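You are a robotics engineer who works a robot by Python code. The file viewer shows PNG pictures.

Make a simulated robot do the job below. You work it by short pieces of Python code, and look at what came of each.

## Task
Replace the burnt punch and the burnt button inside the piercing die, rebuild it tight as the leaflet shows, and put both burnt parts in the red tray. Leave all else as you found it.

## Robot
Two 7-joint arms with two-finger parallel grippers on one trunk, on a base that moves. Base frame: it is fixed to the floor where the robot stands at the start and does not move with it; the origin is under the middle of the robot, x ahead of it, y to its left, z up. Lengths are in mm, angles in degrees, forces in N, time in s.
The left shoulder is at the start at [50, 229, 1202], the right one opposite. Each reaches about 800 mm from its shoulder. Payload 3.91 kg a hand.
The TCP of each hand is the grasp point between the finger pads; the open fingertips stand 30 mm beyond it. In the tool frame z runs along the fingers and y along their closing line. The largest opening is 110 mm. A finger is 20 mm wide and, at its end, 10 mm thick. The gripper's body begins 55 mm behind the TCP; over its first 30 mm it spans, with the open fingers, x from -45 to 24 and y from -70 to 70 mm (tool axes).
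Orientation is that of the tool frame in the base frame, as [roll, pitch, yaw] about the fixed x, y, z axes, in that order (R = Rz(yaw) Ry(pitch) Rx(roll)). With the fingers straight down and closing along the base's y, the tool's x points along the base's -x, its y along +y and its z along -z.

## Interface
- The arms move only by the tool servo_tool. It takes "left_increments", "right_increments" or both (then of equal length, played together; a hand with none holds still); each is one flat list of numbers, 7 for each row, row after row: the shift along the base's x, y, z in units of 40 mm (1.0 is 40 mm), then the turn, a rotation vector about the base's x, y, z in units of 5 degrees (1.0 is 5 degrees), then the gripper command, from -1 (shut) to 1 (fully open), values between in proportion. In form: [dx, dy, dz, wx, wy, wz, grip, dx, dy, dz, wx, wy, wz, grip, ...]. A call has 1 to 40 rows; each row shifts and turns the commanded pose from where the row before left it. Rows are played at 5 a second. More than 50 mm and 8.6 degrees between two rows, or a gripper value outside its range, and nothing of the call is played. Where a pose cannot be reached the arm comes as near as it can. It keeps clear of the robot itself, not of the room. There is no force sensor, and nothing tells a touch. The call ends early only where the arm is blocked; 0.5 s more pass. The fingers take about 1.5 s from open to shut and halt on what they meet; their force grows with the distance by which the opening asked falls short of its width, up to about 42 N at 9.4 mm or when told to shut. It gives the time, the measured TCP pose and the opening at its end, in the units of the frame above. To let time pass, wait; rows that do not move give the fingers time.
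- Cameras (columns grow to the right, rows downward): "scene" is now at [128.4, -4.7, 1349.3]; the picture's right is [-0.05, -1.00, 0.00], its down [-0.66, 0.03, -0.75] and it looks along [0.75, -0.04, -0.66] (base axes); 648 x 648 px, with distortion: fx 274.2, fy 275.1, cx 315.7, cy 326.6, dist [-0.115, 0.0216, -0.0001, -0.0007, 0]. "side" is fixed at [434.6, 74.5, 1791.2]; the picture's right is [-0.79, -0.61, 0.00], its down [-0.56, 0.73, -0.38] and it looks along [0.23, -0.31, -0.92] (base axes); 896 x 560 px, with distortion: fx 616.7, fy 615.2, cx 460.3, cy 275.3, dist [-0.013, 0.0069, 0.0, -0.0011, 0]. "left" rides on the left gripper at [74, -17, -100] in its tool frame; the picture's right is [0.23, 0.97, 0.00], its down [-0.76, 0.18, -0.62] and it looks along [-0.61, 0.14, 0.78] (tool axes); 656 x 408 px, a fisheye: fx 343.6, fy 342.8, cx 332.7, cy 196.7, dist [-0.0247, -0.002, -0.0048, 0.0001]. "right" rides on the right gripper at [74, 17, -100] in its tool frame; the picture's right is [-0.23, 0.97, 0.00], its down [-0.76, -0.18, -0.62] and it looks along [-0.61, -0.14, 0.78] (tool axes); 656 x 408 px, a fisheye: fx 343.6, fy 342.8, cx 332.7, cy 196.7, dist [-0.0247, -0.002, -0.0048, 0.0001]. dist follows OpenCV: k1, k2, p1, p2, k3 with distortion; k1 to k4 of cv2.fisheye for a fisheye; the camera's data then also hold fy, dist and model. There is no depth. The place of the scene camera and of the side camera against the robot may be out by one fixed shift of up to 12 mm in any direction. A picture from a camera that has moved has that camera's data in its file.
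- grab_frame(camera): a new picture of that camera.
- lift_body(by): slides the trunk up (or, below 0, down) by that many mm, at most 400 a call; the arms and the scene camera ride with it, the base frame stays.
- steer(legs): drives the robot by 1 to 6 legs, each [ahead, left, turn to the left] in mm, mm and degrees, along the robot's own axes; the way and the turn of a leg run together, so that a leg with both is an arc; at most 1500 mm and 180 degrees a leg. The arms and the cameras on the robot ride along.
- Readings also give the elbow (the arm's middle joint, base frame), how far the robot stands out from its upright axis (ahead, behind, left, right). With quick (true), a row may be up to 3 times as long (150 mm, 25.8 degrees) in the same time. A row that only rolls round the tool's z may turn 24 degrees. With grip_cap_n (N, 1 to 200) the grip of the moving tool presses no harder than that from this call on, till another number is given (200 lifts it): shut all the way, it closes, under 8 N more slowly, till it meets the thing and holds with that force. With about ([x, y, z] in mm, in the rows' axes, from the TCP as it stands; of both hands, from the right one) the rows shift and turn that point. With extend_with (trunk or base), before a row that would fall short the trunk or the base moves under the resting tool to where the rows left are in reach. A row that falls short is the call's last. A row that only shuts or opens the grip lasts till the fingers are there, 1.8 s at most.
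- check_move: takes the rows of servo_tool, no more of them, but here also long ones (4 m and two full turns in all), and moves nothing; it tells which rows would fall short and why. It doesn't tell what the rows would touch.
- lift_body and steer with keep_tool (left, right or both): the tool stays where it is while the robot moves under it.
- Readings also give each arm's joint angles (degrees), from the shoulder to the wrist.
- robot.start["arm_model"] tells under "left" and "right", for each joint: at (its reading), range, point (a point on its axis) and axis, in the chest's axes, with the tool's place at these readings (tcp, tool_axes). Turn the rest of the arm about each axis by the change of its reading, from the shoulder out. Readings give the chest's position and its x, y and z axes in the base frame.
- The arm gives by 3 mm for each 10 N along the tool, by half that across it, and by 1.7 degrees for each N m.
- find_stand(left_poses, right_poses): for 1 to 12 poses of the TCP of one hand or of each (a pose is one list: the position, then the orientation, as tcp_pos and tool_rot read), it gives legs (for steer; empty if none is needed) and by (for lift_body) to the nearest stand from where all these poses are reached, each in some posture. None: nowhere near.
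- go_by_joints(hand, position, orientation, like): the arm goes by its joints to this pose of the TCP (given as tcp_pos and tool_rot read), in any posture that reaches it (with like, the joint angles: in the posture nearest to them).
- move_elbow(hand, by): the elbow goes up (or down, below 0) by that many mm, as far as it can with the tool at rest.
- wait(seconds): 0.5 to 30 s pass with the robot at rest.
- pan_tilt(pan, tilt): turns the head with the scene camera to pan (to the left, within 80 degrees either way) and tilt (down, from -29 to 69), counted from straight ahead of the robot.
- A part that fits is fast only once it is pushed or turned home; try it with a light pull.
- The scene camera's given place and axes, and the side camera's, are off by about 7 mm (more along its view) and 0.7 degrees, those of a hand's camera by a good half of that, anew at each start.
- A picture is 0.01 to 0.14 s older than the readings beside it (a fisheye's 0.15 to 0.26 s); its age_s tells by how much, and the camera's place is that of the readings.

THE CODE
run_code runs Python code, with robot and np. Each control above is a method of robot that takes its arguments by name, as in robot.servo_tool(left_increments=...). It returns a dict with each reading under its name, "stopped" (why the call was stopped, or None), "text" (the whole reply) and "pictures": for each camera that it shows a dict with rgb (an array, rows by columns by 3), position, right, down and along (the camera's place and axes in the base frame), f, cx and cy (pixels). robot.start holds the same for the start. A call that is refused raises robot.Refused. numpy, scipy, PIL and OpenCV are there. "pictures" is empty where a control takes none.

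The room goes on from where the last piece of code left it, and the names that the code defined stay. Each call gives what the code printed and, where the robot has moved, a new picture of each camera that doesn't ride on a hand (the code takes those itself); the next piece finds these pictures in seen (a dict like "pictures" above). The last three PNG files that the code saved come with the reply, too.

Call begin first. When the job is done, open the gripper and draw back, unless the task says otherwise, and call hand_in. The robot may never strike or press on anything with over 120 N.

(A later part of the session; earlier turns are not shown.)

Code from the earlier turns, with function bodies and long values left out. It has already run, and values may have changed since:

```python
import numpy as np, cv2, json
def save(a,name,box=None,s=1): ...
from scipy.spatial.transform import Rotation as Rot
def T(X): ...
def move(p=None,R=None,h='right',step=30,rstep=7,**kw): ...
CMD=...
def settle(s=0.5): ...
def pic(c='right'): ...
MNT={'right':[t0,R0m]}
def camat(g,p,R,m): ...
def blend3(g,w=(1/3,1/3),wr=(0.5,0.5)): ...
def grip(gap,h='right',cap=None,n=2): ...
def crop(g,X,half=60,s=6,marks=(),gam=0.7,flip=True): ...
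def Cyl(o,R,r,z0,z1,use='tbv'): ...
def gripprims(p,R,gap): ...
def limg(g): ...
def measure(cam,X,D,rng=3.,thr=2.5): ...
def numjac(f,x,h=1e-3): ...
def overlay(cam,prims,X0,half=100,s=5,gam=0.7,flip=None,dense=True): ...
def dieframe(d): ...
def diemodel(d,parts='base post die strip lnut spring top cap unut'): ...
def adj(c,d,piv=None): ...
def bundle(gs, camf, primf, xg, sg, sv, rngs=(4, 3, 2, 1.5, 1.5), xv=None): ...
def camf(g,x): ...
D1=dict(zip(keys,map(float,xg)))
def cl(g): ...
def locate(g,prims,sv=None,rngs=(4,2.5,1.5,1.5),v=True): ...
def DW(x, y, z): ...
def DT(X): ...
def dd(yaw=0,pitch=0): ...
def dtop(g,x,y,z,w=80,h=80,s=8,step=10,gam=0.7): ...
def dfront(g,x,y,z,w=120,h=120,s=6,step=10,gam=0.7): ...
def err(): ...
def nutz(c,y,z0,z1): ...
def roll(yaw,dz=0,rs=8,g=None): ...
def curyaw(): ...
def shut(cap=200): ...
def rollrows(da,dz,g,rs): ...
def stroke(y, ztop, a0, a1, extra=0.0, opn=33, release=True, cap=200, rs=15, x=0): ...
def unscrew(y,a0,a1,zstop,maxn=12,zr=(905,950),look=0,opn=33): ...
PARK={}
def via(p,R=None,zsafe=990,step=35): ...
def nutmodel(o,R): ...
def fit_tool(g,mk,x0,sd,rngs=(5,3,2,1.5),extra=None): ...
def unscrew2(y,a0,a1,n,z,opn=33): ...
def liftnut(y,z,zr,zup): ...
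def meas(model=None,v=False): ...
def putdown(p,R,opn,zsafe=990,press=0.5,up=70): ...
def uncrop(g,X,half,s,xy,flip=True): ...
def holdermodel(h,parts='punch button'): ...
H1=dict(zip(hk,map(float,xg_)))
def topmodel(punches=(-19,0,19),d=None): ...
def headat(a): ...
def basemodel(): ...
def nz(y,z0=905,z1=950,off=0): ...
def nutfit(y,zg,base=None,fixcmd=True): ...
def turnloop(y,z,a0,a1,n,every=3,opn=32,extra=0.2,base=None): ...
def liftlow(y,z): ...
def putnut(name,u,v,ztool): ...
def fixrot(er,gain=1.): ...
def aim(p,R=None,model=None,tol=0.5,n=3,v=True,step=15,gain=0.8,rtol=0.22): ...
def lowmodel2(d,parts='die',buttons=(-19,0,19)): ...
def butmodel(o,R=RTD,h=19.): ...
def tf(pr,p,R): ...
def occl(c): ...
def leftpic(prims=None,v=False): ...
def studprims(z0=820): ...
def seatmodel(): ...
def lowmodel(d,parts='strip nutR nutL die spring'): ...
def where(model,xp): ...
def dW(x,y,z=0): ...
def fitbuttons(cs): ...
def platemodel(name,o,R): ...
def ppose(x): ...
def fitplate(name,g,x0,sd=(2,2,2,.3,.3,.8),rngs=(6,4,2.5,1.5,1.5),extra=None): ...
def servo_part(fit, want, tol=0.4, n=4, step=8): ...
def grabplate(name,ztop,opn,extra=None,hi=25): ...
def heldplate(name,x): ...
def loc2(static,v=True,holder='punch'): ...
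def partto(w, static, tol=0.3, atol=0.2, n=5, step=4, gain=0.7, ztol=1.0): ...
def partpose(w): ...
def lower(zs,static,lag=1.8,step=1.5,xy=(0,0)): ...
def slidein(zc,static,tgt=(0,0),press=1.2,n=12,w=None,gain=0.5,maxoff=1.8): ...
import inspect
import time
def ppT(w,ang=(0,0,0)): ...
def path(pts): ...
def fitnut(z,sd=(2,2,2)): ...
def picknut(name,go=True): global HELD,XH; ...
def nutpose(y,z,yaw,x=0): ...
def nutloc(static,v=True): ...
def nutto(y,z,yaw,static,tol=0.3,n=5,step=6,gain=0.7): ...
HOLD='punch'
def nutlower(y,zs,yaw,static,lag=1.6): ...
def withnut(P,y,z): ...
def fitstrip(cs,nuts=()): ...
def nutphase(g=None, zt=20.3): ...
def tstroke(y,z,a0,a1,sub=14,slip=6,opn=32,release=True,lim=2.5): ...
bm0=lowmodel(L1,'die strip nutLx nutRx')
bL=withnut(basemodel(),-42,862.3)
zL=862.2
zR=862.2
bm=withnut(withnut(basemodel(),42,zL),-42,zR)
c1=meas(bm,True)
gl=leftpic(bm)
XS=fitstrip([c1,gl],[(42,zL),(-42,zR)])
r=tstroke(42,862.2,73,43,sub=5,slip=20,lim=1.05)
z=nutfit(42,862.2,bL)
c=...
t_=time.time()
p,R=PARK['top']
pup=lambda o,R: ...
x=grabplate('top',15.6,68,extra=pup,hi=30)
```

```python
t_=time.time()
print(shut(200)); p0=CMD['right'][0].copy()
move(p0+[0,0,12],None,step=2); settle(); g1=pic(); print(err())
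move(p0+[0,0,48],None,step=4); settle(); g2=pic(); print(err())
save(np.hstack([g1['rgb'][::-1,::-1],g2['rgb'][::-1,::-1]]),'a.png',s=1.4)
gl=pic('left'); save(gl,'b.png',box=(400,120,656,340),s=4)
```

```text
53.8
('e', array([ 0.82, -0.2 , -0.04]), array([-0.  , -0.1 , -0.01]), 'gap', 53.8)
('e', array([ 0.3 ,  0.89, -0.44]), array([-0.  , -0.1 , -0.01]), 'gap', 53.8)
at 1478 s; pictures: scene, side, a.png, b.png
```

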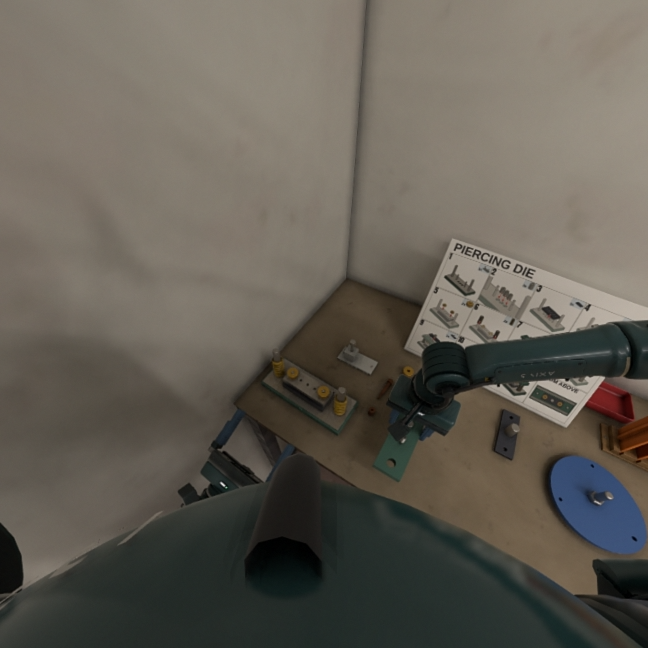

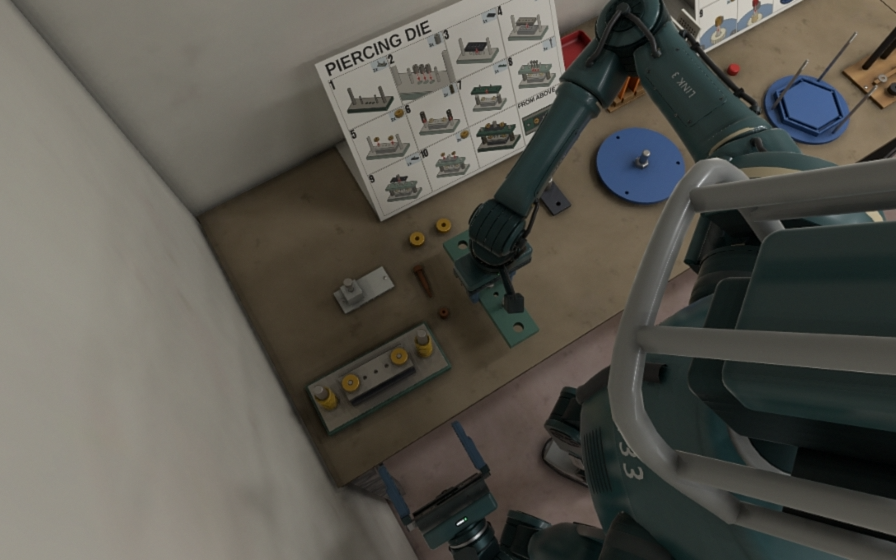

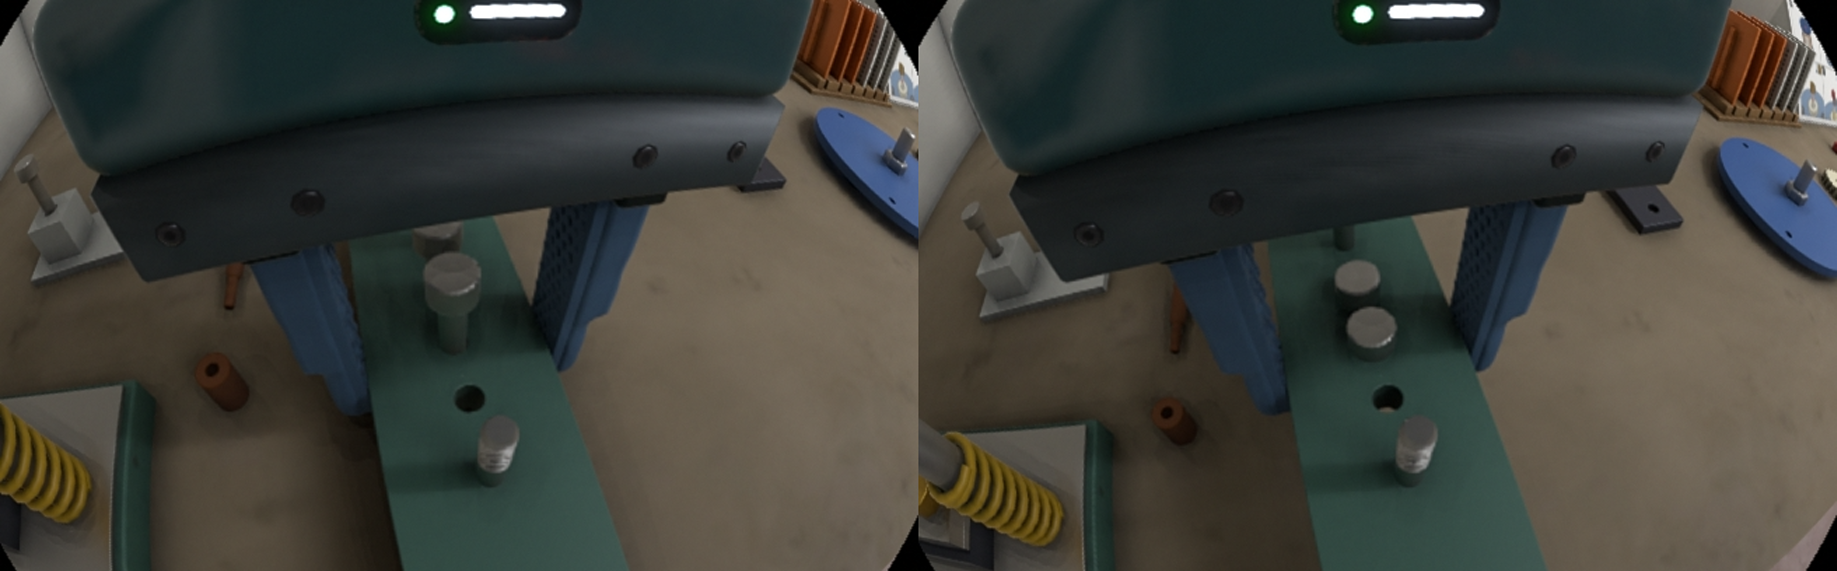

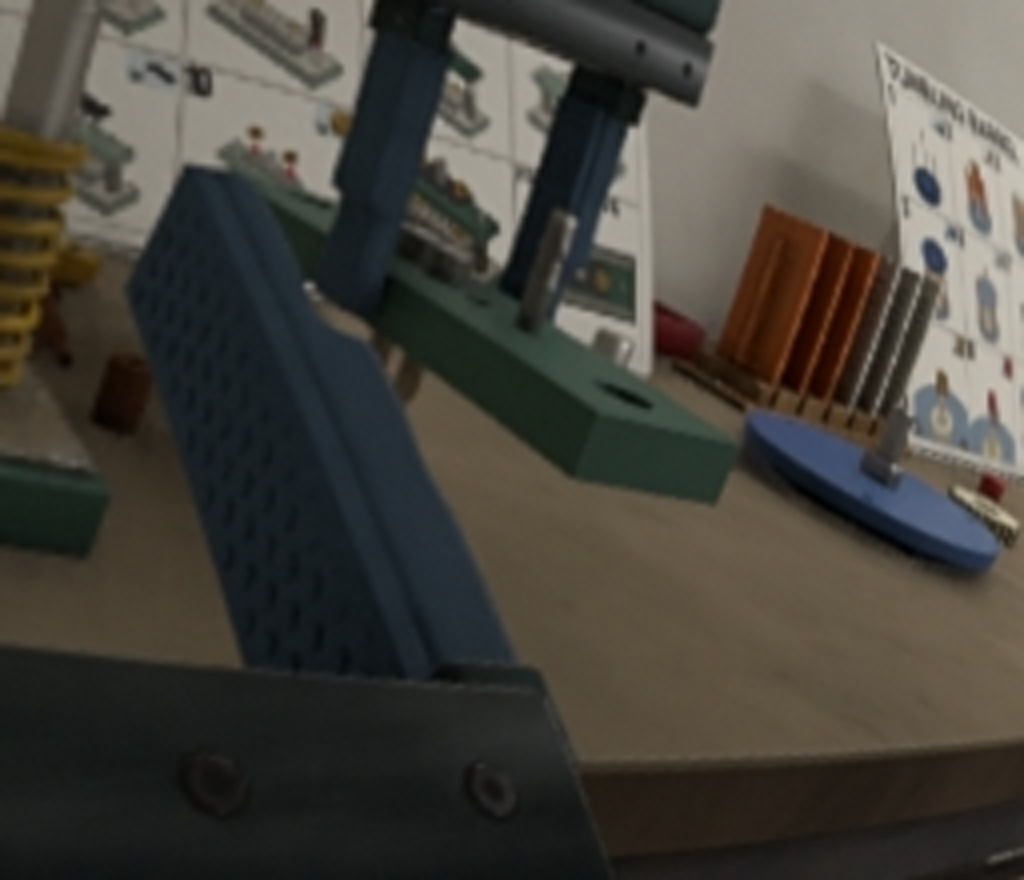

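```python
t_=time.time()
pdn=lambda o,R:[Cyl(o+R@[0,y,0],R,7.2,0,8.5,'') for y in(0,19)]
c=CMD['right'][0]; move([c[0],c[1],1003],None,step=15); settle()
XH=fitplate('top',pic(),[0,0,15.8,0,0,0],sd=(2,2,1,.4,.4,.8),extra=pdn); print(XH,bundle.med)
p,Rt=partpose((0,0,987)); move(p,Rt,step=14,rstep=5); settle()
XH2=fitplate('top',pic(),XH,sd=(1,1,1,.4,.4,.8),extra=pdn); print(XH2,bundle.med)
XH=XH2; HELD=heldplate('top',XH)+pdn(*ppose(XH))
bm=withnut(withnut(basemodel(),42,zL),-42,zR)
p,Rt=partpose((0,0,945)); move(p,Rt,step=8); w,a=loc2(bm)
save(overlay(loc2.l,loc2.pl,DW(0,0,900),170,4),'a.png'); save(overlay(loc2.c,bm+[tf(h,loc2.c['tp'],loc2.c['tR']) for h in platemodel('top',*ppose(XH))],DW(0,0,920),200,3),'b.png'); print(time.time()-t_)
```

```text
[-0.48  0.07 16.11 -0.18  0.44  0.18] [0.26]
[-0.61  0.02 16.46  0.03  0.57  0.16] [0.22]
part [ -0.22  -1.23 945.61] ang [-0.14  0.01  0.11] err [-0.24 -1.18  0.61] n [202, 434] [0.18, 0.46] sd [0.26 0.19 0.17]
30.93304991722107
at 1489 s; pictures: scene, side, a.png, b.png
```

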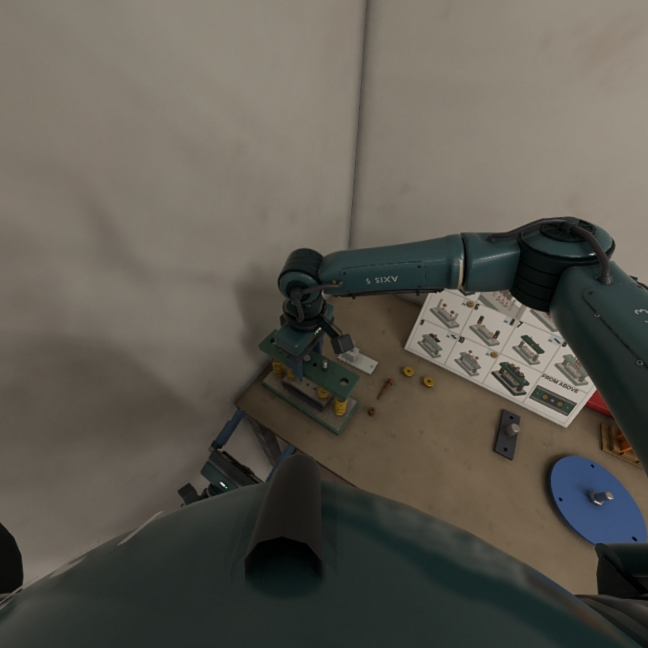

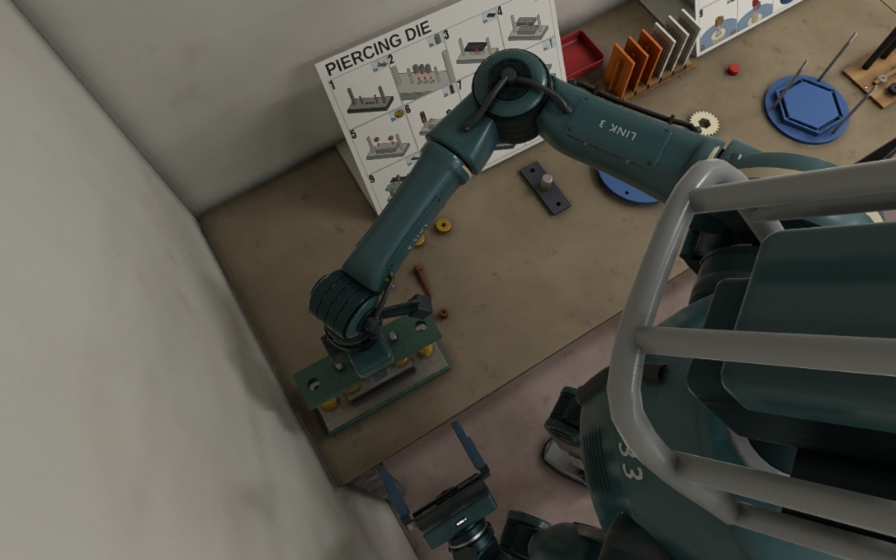

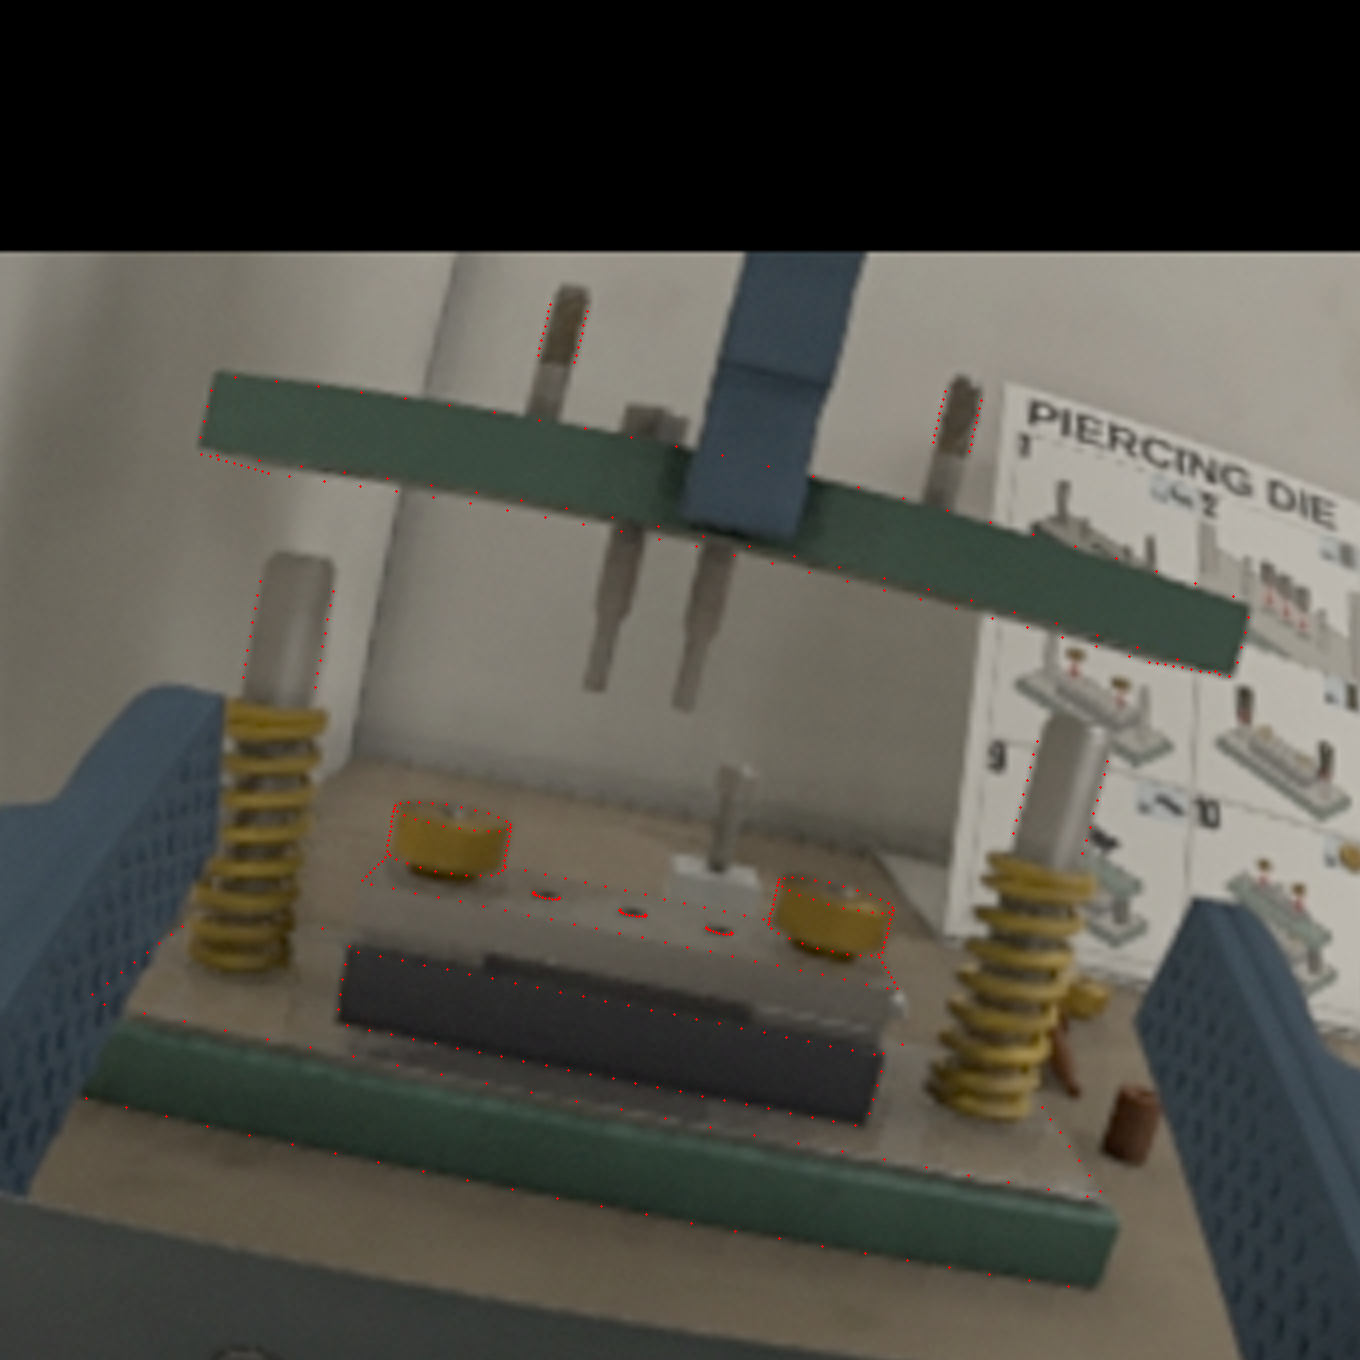

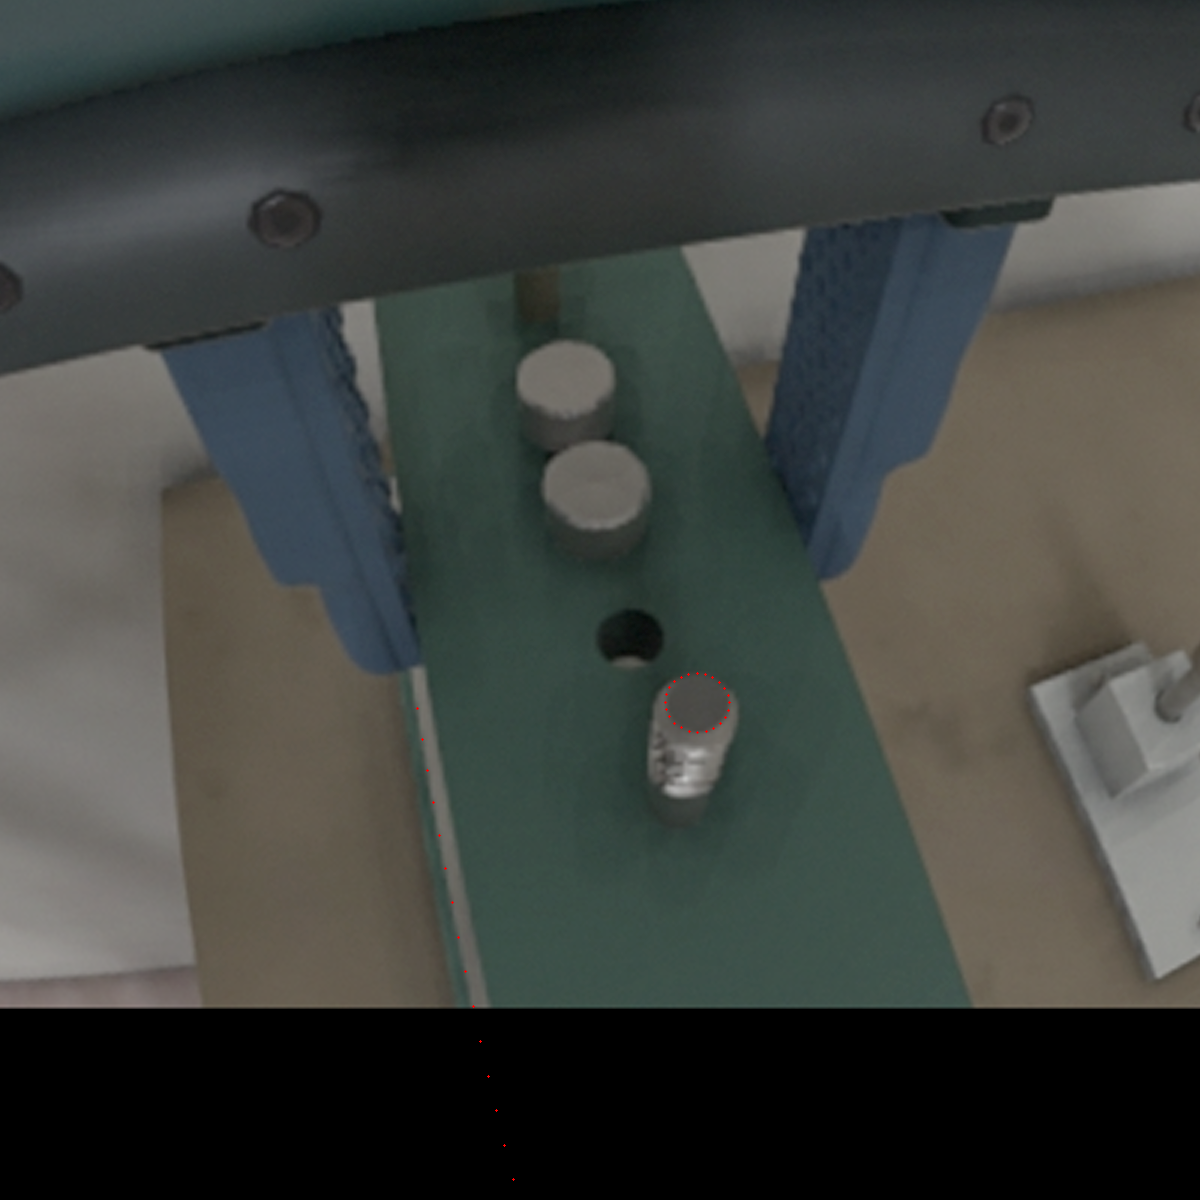

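```python
def loc3(static,name='top',extra=None,v=True,sdh=(.4,.2,.4,.3,.4,.15)):
    global XH,HELD
    ex=(lambda o,R:[]) if extra is None else extra
    settle(0.5); g=pic(); gl=pic('left'); c0=camat(g,*blend3(g,(.38,.38),(.7,.3)),MNT['right']); limg(c0); l0=cl(gl); limg(l0)
    stat=static+holdermodel(H1,HOLD); H0=HELD; HELD=[]
    l0['occ']=gripprims(c0['tp'],c0['tR'],g['gap'])
    def primf(x,i):
        c=adj(c0,x[:6]); h=(platemodel(name,*ppose(x[6:])) if i==0 else heldplate(name,x[6:]))+ex(*ppose(x[6:]))
        return (stat if i==0 else static)+[tf(q,c['tp'],c['tR']) for q in h]
    try:
        x,xv=bundle([c0,l0],lambda g_,x:adj(g_,x[:6]) if g_['cam']=='right' else g_,primf,np.r_[np.zeros(6),XH],[.7,.7,.7,.1,.1,.1]+list(sdh),[[1e-3]*6,[.6,.6,.6,.08,.08,.08]],(4,2.5,1.5,1.5))
    finally: HELD=H0
    XH=x[6:].copy(); HELD=heldplate(name,XH)+ex(*ppose(XH))
    c=adj(c0,x[:6]); loc2.c=c; loc2.l=adj(l0,xv[1]); loc2.pl=primf(x,1); loc2.pr=primf(x,0); loc2.e=c['tp']-g['cp']; loc2.er=Rot.from_matrix(c['tR']@g['cR'].T).as_rotvec(degrees=True)
    o,R=ppose(XH); Rd=dieframe(D1)[1]; w=DT(c['tp']+c['tR']@o); a=Rot.from_matrix(Rd.T@c['tR']@R).as_rotvec(degrees=True)
    if v: print('part',w,'ang',a,'err',T(loc2.e),'XH',XH,'n',bundle.n,bundle.med,'sd',bundle.sd[:3])
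    return w,a
t_=time.time()
w,a=loc3(bm,extra=pdn); print(time.time()-t_)
CMD['right'][0]=CMD['right'][0]+0.7*loc2.e
p,Rt=partpose((0,0,933)); move(p,Rt,step=4); w,a=loc3(bm,extra=pdn)
save(overlay(loc2.l,loc2.pl,DW(0,0,900),170,4),'a.png')
```

```text
part [ -0.2   -1.23 945.98] ang [ 0.06 -0.17  0.11] err [-0.22 -1.19  0.66] XH [-0.62  0.03 16.14  0.21  0.39  0.16] n [281, 444] [0.17, 0.49] sd [0.26 0.2  0.22]
5.966785669326782
part [ -0.86  -0.14 932.22] ang [ 0.22 -0.1   0.1 ] err [-0.89 -0.19 -0.95] XH [-0.66  0.05 15.98  0.15  0.25  0.16] n [283, 458] [0.18, 0.34] sd [0.24 0.19 0.21]
at 1491 s; pictures: scene, side, a.png
```

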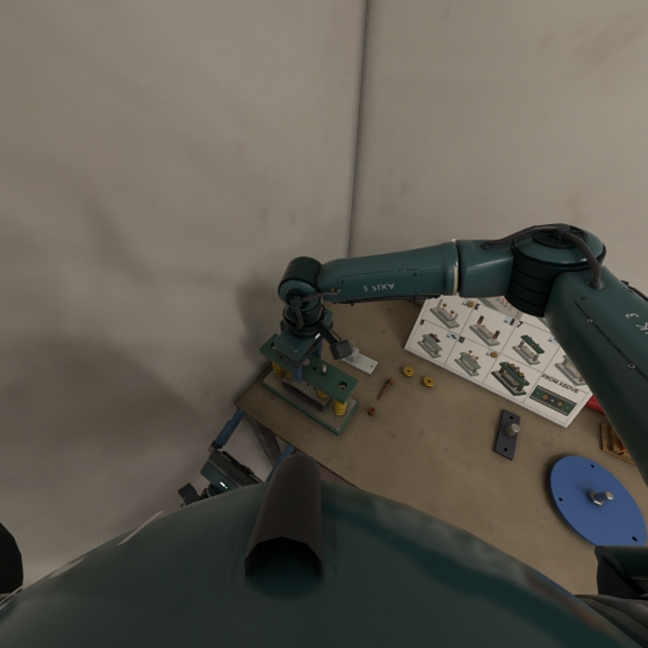

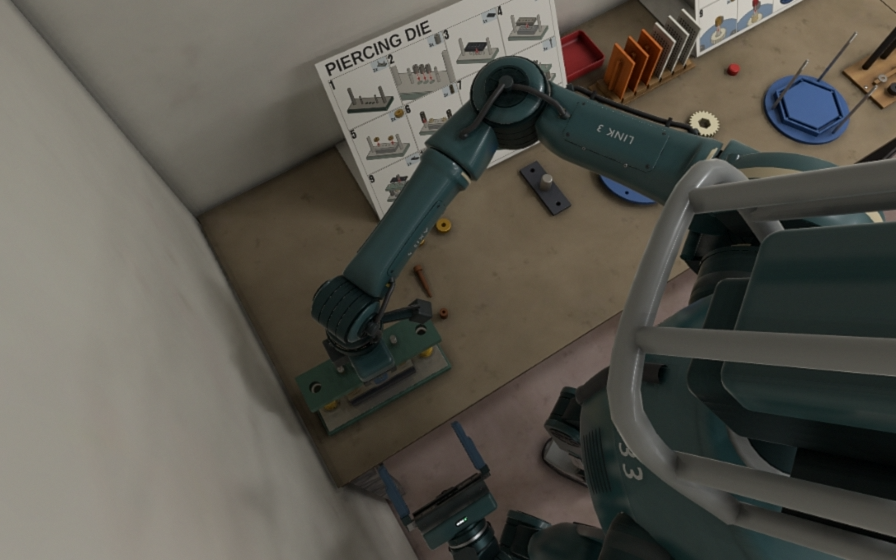

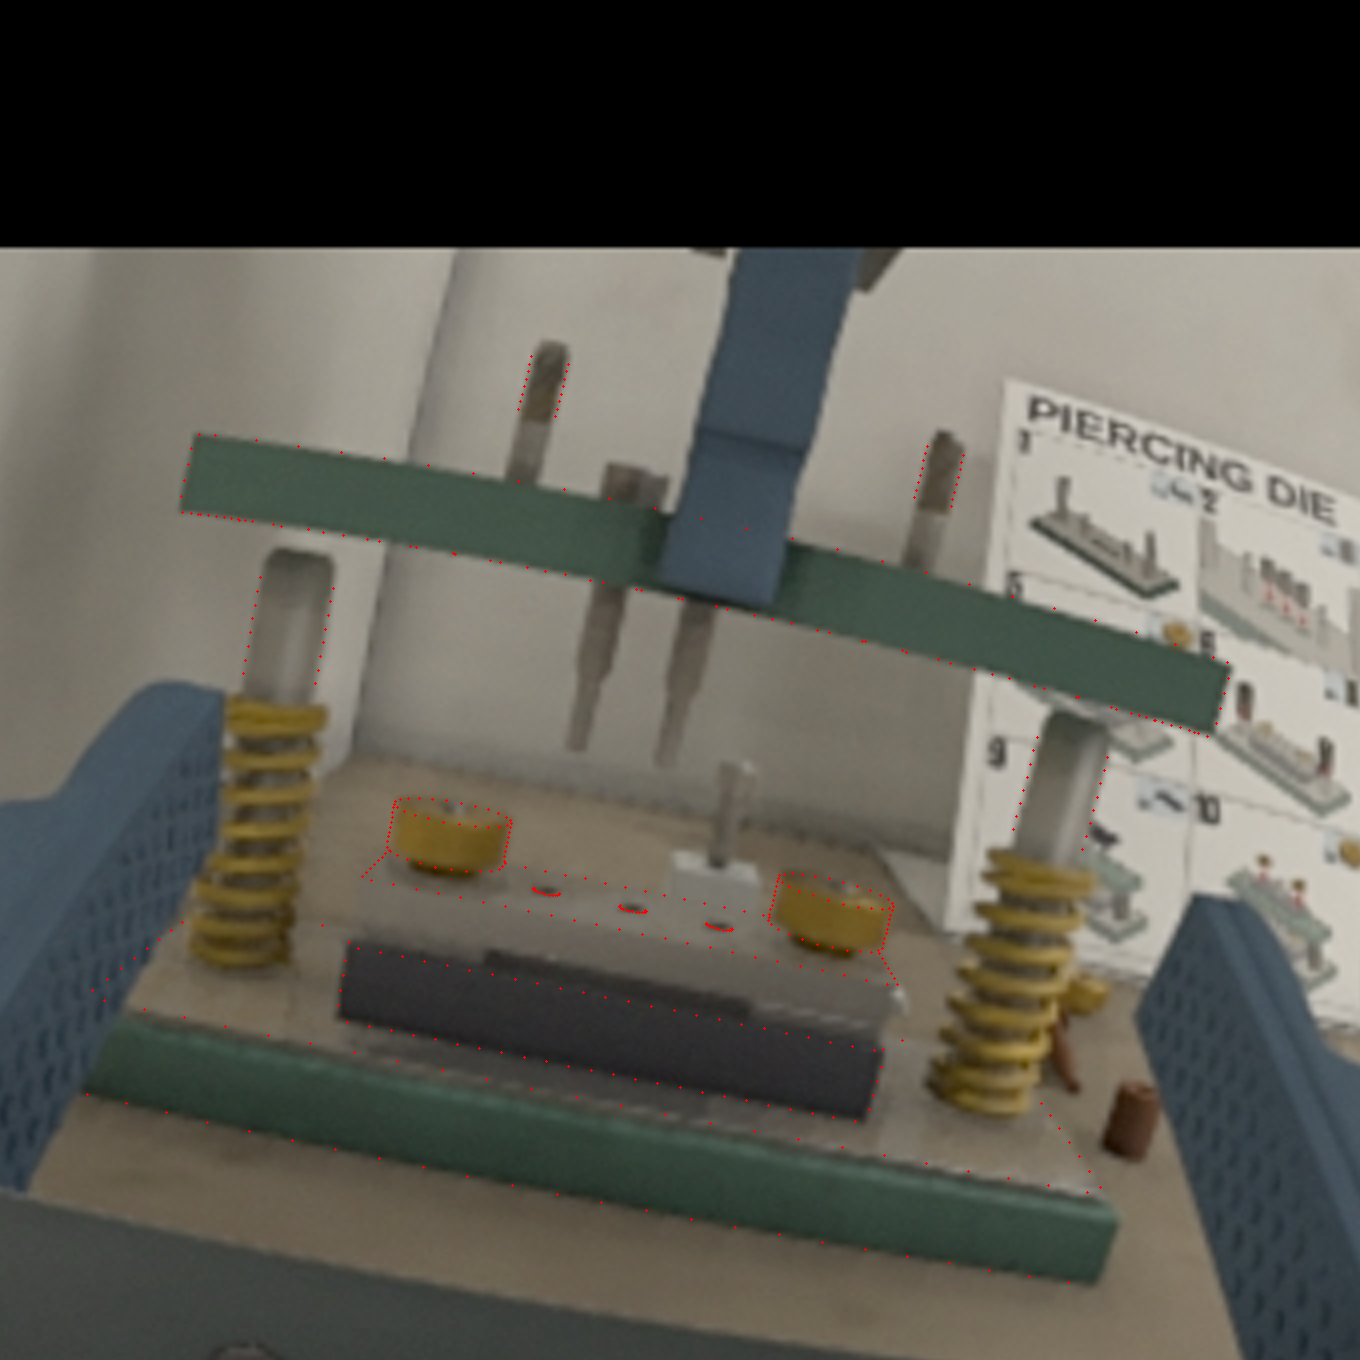

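```python
t_=time.time()
CMD['right'][0]=CMD['right'][0]+0.7*loc2.e
for z in (930.5,927,923,916,909,904):
    p,Rt=partpose((0,0.15,z)); move(p,Rt,step=1.5); w,a=loc3(bm,extra=pdn)
    if w[2]-z>2 or abs(a[0])>0.8: print('held up'); break
    if z>925 and np.abs(w[:2]).max()>0.6: CMD['right'][0]=CMD['right'][0]+0.5*loc2.e*[1,1,0]
save(overlay(loc2.l,loc2.pl,DW(0,0,875),150,4),'a.png'); print(time.time()-t_)
```

```text
part [ -1.5    0.08 930.11] ang [-0.01  0.27  0.15] err [-1.42 -0.   -0.45] XH [-0.63  0.07 15.92  0.06  0.29  0.16] n [282, 460] [0.16, 0.36] sd [0.24 0.19 0.21]
part [ -0.5    0.04 926.32] ang [-0.05  0.29  0.15] err [-0.43 -0.1  -0.62] XH [-0.63  0.07 15.98  0.02  0.3   0.16] n [285, 421] [0.18, 0.39] sd [0.24 0.19 0.21]
part [  0.16   0.33 922.82] ang [-0.08  0.36 -0.01] err [ 0.24  0.19 -0.24] XH [-0.64  0.07 15.92 -0.02  0.27  0.16] n [283, 411] [0.17, 0.44] sd [0.23 0.19 0.2 ]
part [  0.3    0.19 916.43] ang [-0.07  0.39 -0.07] err [0.4  0.02 0.53] XH [-0.67  0.05 16.02 -0.    0.27  0.16] n [288, 414] [0.18, 0.41] sd [0.24 0.19 0.2 ]
part [  0.4    0.24 909.63] ang [-0.06  0.51 -0.07] err [0.52 0.1  0.65] XH [-0.67  0.05 16.03 -0.12  0.26  0.16] n [287, 422] [0.19, 0.46] sd [0.22 0.19 0.2 ]
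part [  0.32   0.3  905.05] ang [-0.04  0.01 -0.05] err [0.36 0.16 1.  ] XH [-0.68  0.05 15.97  0.01  0.24  0.15] n [288, 415] [0.16, 0.48] sd [0.22 0.18 0.19]
58.91507387161255
at 1500 s; pictures: scene, side, a.png
```

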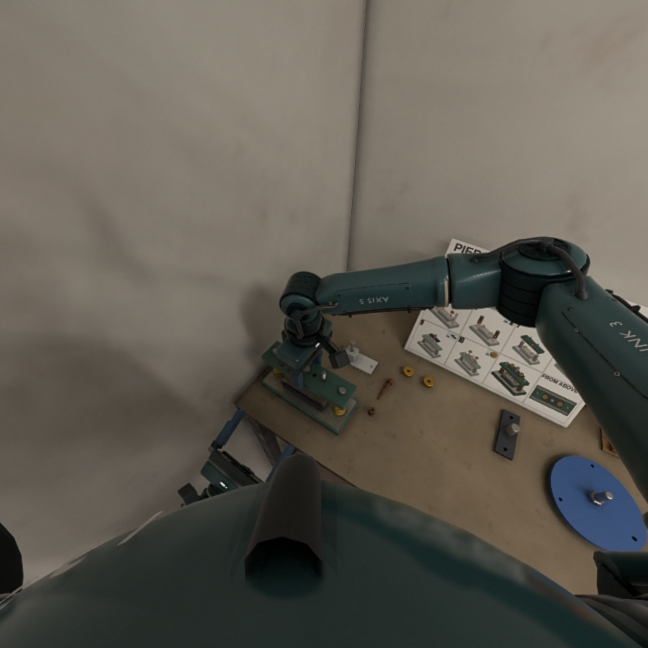

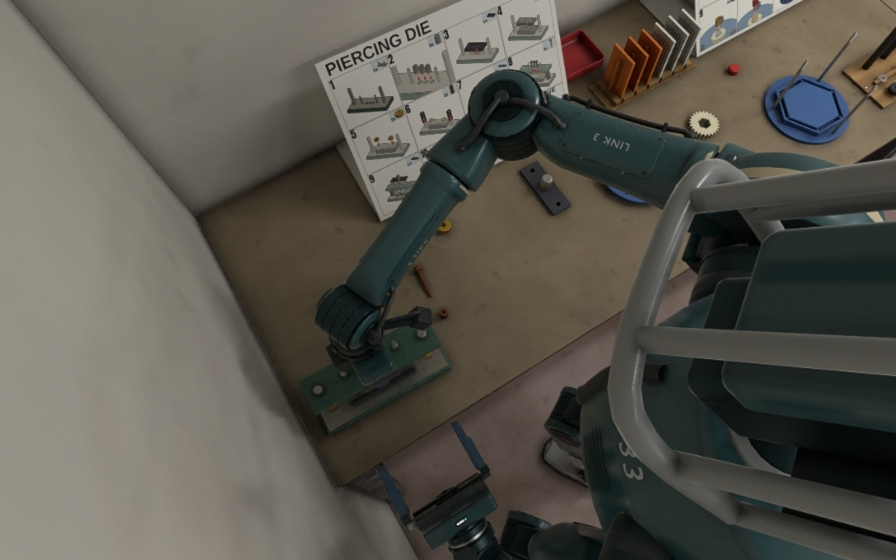

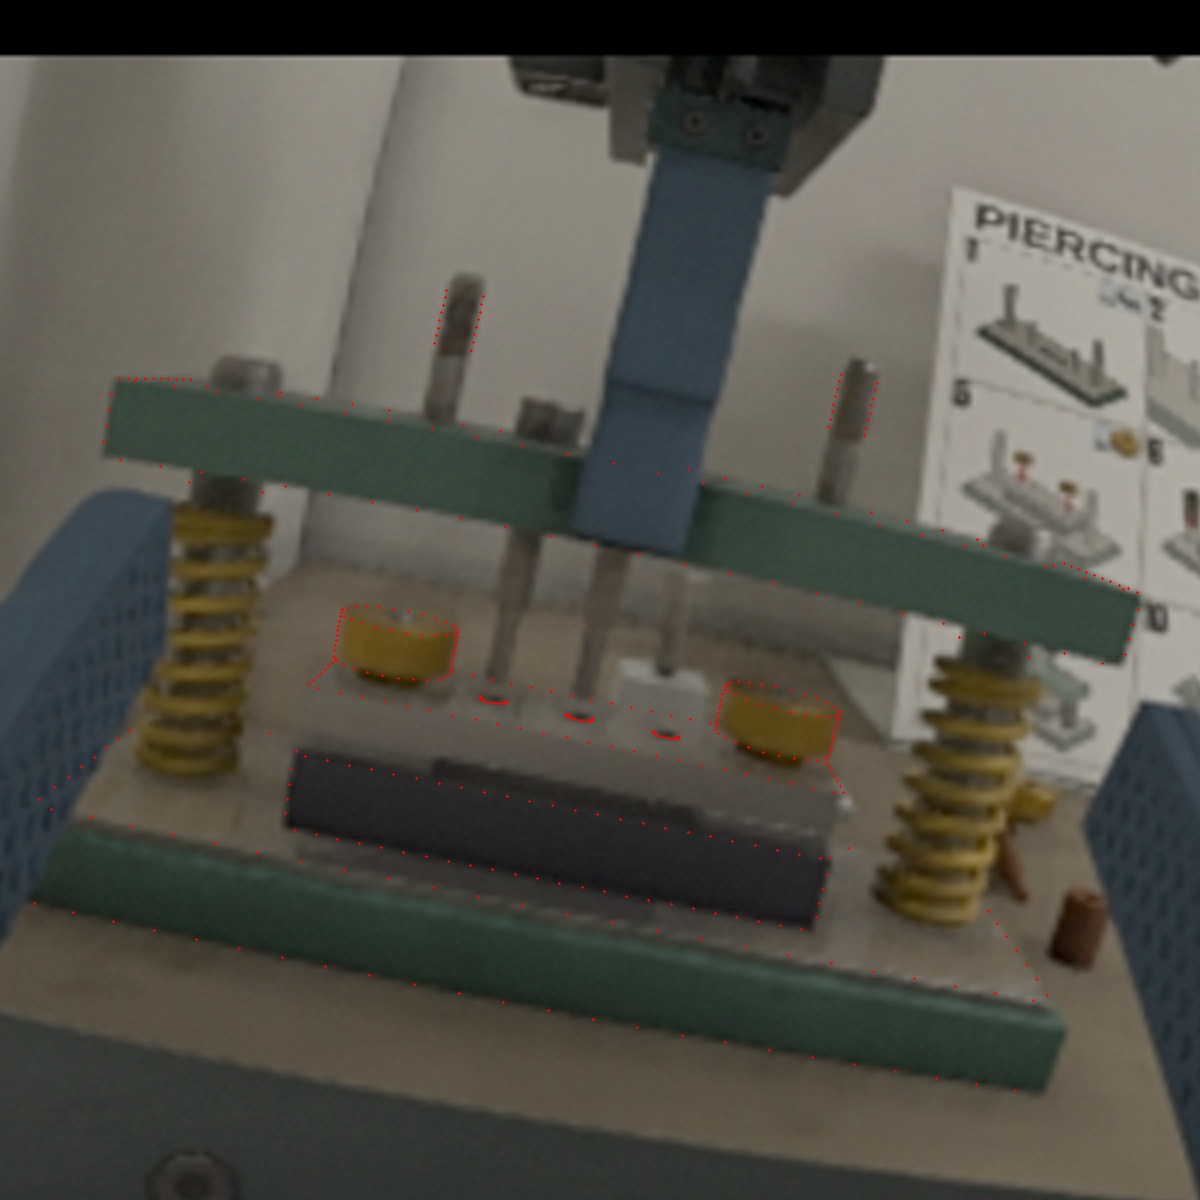

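```python
t_=time.time()
CMD['right'][0]=CMD['right'][0]+0.5*loc2.e*[1,1,1]
ims=[]
for z in (901,898,896.3):
    p,Rt=partpose((0,0.2,z)); move(p,Rt,step=1); w,a=loc3(bm,extra=pdn); ims.append(crop(loc2.c,DW(0,5,z+4),55,5))
    if w[2]-z>2 or abs(a[0])>0.8: print('held up'); break
save(np.hstack(ims),'b.png')
save(overlay(loc2.l,loc2.pl,DW(0,0,875),100,6),'a.png'); print(time.time()-t_)
```

```text
part [  0.21   0.28 900.74] ang [ 0.1  -0.03 -0.1 ] err [ 0.21  0.05 -0.26] XH [-0.67  0.05 15.98  0.07  0.26  0.16] n [289, 422] [0.16, 0.4] sd [0.22 0.18 0.19]
part [ -0.09  -0.16 898.09] ang [ 0.15 -0.23 -0.06] err [-0.15 -0.4   0.08] XH [-0.67  0.05 15.97  0.13  0.26  0.16] n [285, 423] [0.17, 0.45] sd [0.21 0.18 0.19]
part [  0.22   0.25 896.05] ang [-0.03 -0.07 -0.07] err [ 0.19  0.02 -0.17] XH [-0.69  0.04 16.05  0.13  0.26  0.15] n [286, 423] [0.17, 0.43] sd [0.22 0.18 0.19]
29.42535138130188
at 1505 s; pictures: scene, side, b.png, a.png
```

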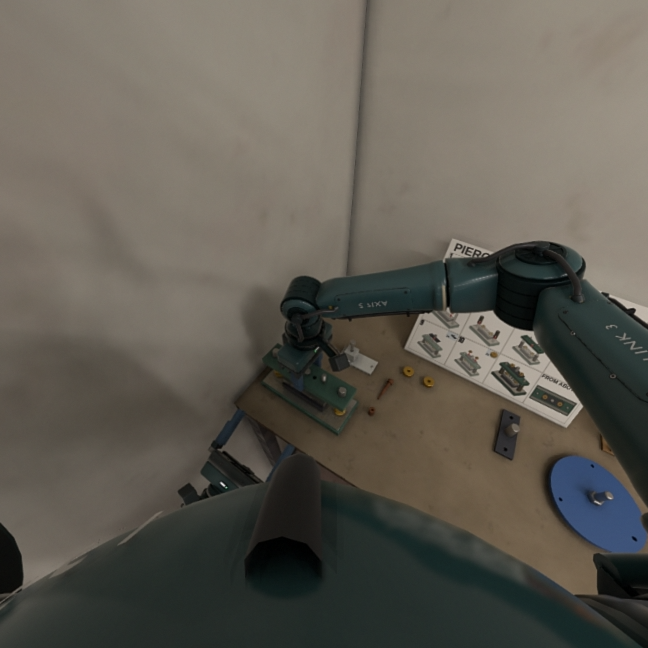

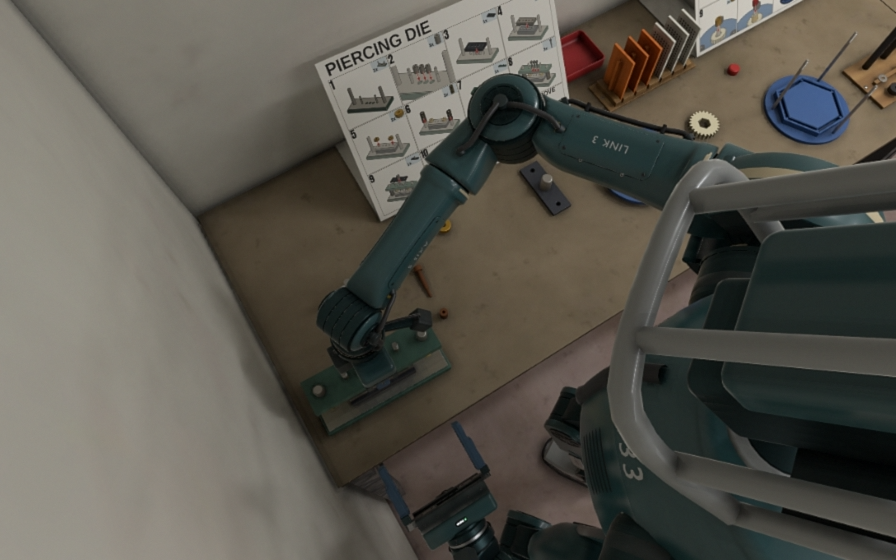

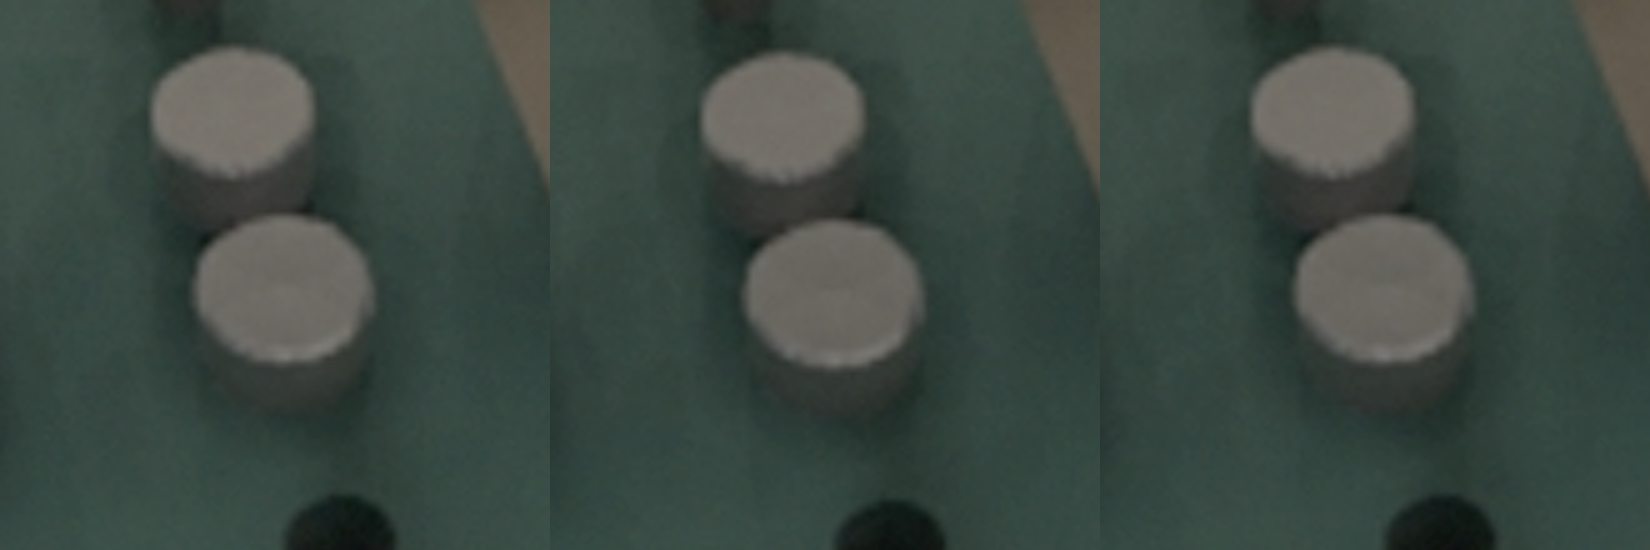

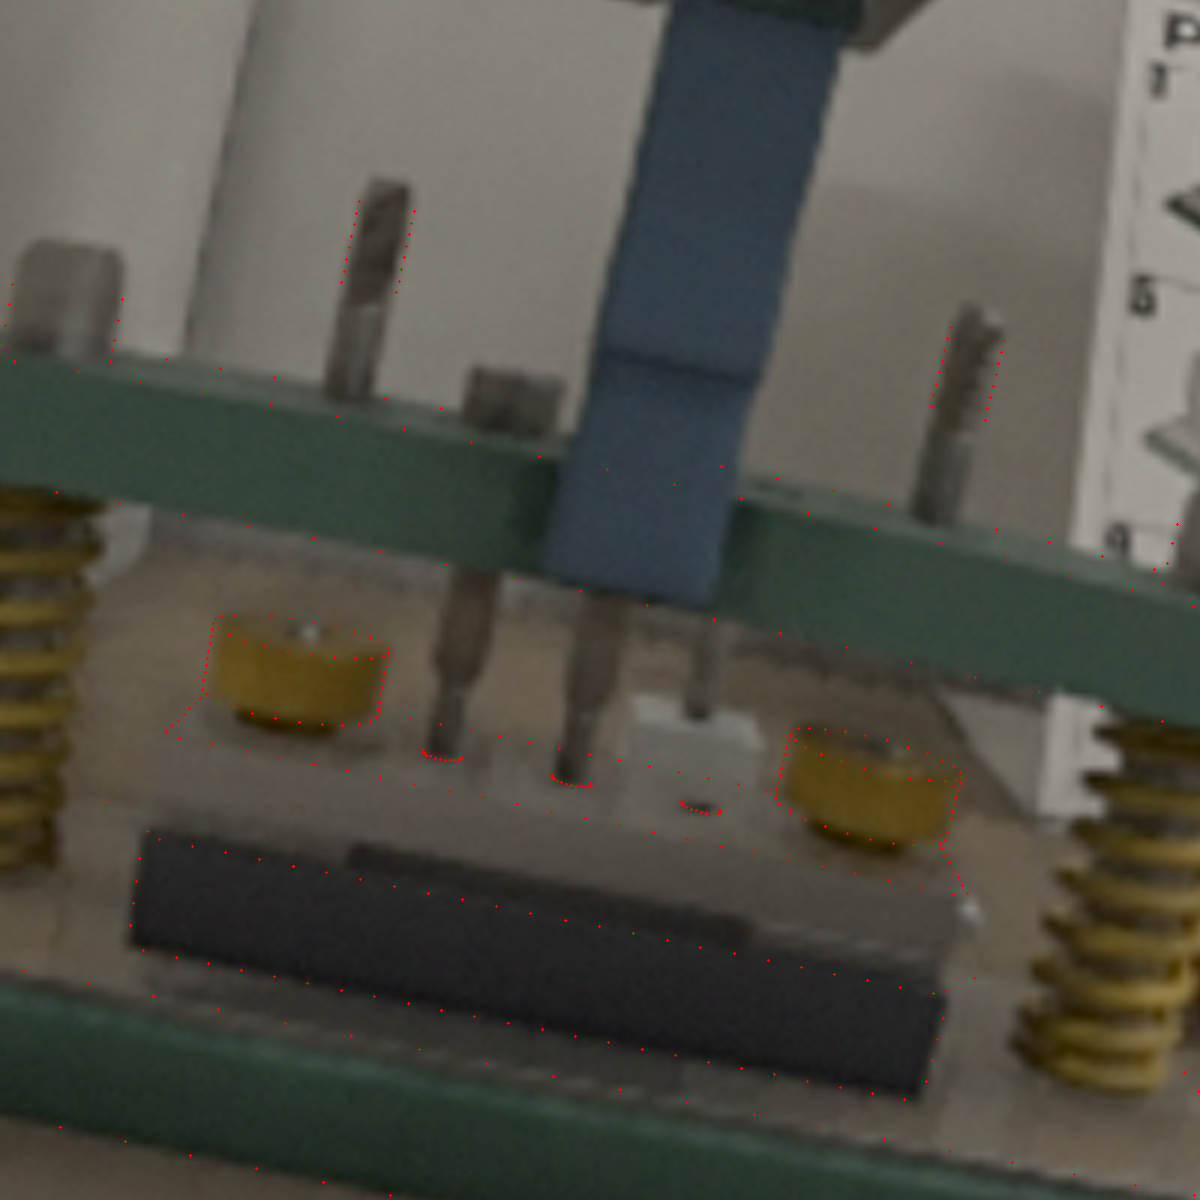

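```python
t_=time.time()
move(CMD['right'][0]-[0,0,0.8],None,step=1)
grip(68); HELD=[]; settle()
move(CMD['right'][0]+[0,0,45],None,step=10); settle()
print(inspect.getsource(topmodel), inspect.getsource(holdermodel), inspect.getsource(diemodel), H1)
tm=topmodel([0,19])
c=meas(tm,True); gl=leftpic(tm)
save(overlay(c,tm,DW(0,0,896),130,5),'a.png'); save(overlay(gl,tm,DW(0,0,880),150,4),'b.png')
```

```text
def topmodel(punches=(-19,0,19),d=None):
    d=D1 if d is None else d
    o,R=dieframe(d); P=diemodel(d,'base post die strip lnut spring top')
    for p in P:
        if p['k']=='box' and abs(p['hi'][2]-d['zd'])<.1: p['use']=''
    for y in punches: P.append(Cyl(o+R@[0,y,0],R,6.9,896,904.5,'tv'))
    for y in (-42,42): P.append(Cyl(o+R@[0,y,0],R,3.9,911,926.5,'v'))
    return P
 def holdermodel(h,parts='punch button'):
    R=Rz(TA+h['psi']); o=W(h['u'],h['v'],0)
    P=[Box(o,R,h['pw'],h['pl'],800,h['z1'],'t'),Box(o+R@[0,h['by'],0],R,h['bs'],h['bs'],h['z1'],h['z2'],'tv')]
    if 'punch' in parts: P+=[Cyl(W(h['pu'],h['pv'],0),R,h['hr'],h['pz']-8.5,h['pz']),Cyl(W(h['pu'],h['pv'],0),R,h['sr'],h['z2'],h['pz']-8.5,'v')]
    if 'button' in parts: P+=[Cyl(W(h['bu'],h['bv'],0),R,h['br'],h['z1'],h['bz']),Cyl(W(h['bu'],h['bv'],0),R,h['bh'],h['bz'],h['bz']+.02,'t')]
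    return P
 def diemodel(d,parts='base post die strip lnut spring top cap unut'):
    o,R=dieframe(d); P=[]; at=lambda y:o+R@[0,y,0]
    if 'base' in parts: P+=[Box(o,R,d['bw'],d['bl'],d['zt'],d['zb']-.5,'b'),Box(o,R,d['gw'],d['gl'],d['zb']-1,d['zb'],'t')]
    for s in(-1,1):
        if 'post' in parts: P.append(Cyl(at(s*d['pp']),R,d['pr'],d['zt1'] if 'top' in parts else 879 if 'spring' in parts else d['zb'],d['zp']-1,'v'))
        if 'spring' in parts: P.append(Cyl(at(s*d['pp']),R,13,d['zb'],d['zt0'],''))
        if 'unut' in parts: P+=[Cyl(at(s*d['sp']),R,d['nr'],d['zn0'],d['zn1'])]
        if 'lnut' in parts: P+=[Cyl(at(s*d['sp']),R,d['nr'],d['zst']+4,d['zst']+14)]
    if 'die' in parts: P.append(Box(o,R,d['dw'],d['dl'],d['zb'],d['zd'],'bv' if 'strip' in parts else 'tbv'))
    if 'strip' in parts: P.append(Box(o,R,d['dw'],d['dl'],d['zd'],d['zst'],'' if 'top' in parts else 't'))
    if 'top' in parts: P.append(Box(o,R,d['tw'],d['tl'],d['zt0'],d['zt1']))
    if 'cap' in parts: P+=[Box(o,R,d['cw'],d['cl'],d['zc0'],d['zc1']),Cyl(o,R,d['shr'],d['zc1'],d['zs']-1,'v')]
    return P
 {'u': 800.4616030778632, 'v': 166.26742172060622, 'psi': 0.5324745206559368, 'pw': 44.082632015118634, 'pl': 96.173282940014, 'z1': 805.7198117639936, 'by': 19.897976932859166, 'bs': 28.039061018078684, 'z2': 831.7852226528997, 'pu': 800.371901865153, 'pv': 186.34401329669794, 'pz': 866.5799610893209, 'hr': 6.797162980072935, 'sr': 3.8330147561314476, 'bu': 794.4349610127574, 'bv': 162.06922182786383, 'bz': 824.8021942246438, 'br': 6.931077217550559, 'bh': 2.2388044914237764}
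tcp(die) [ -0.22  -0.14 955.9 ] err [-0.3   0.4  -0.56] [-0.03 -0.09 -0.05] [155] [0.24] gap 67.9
at 1509 s; pictures: scene, side, a.png, b.png
```

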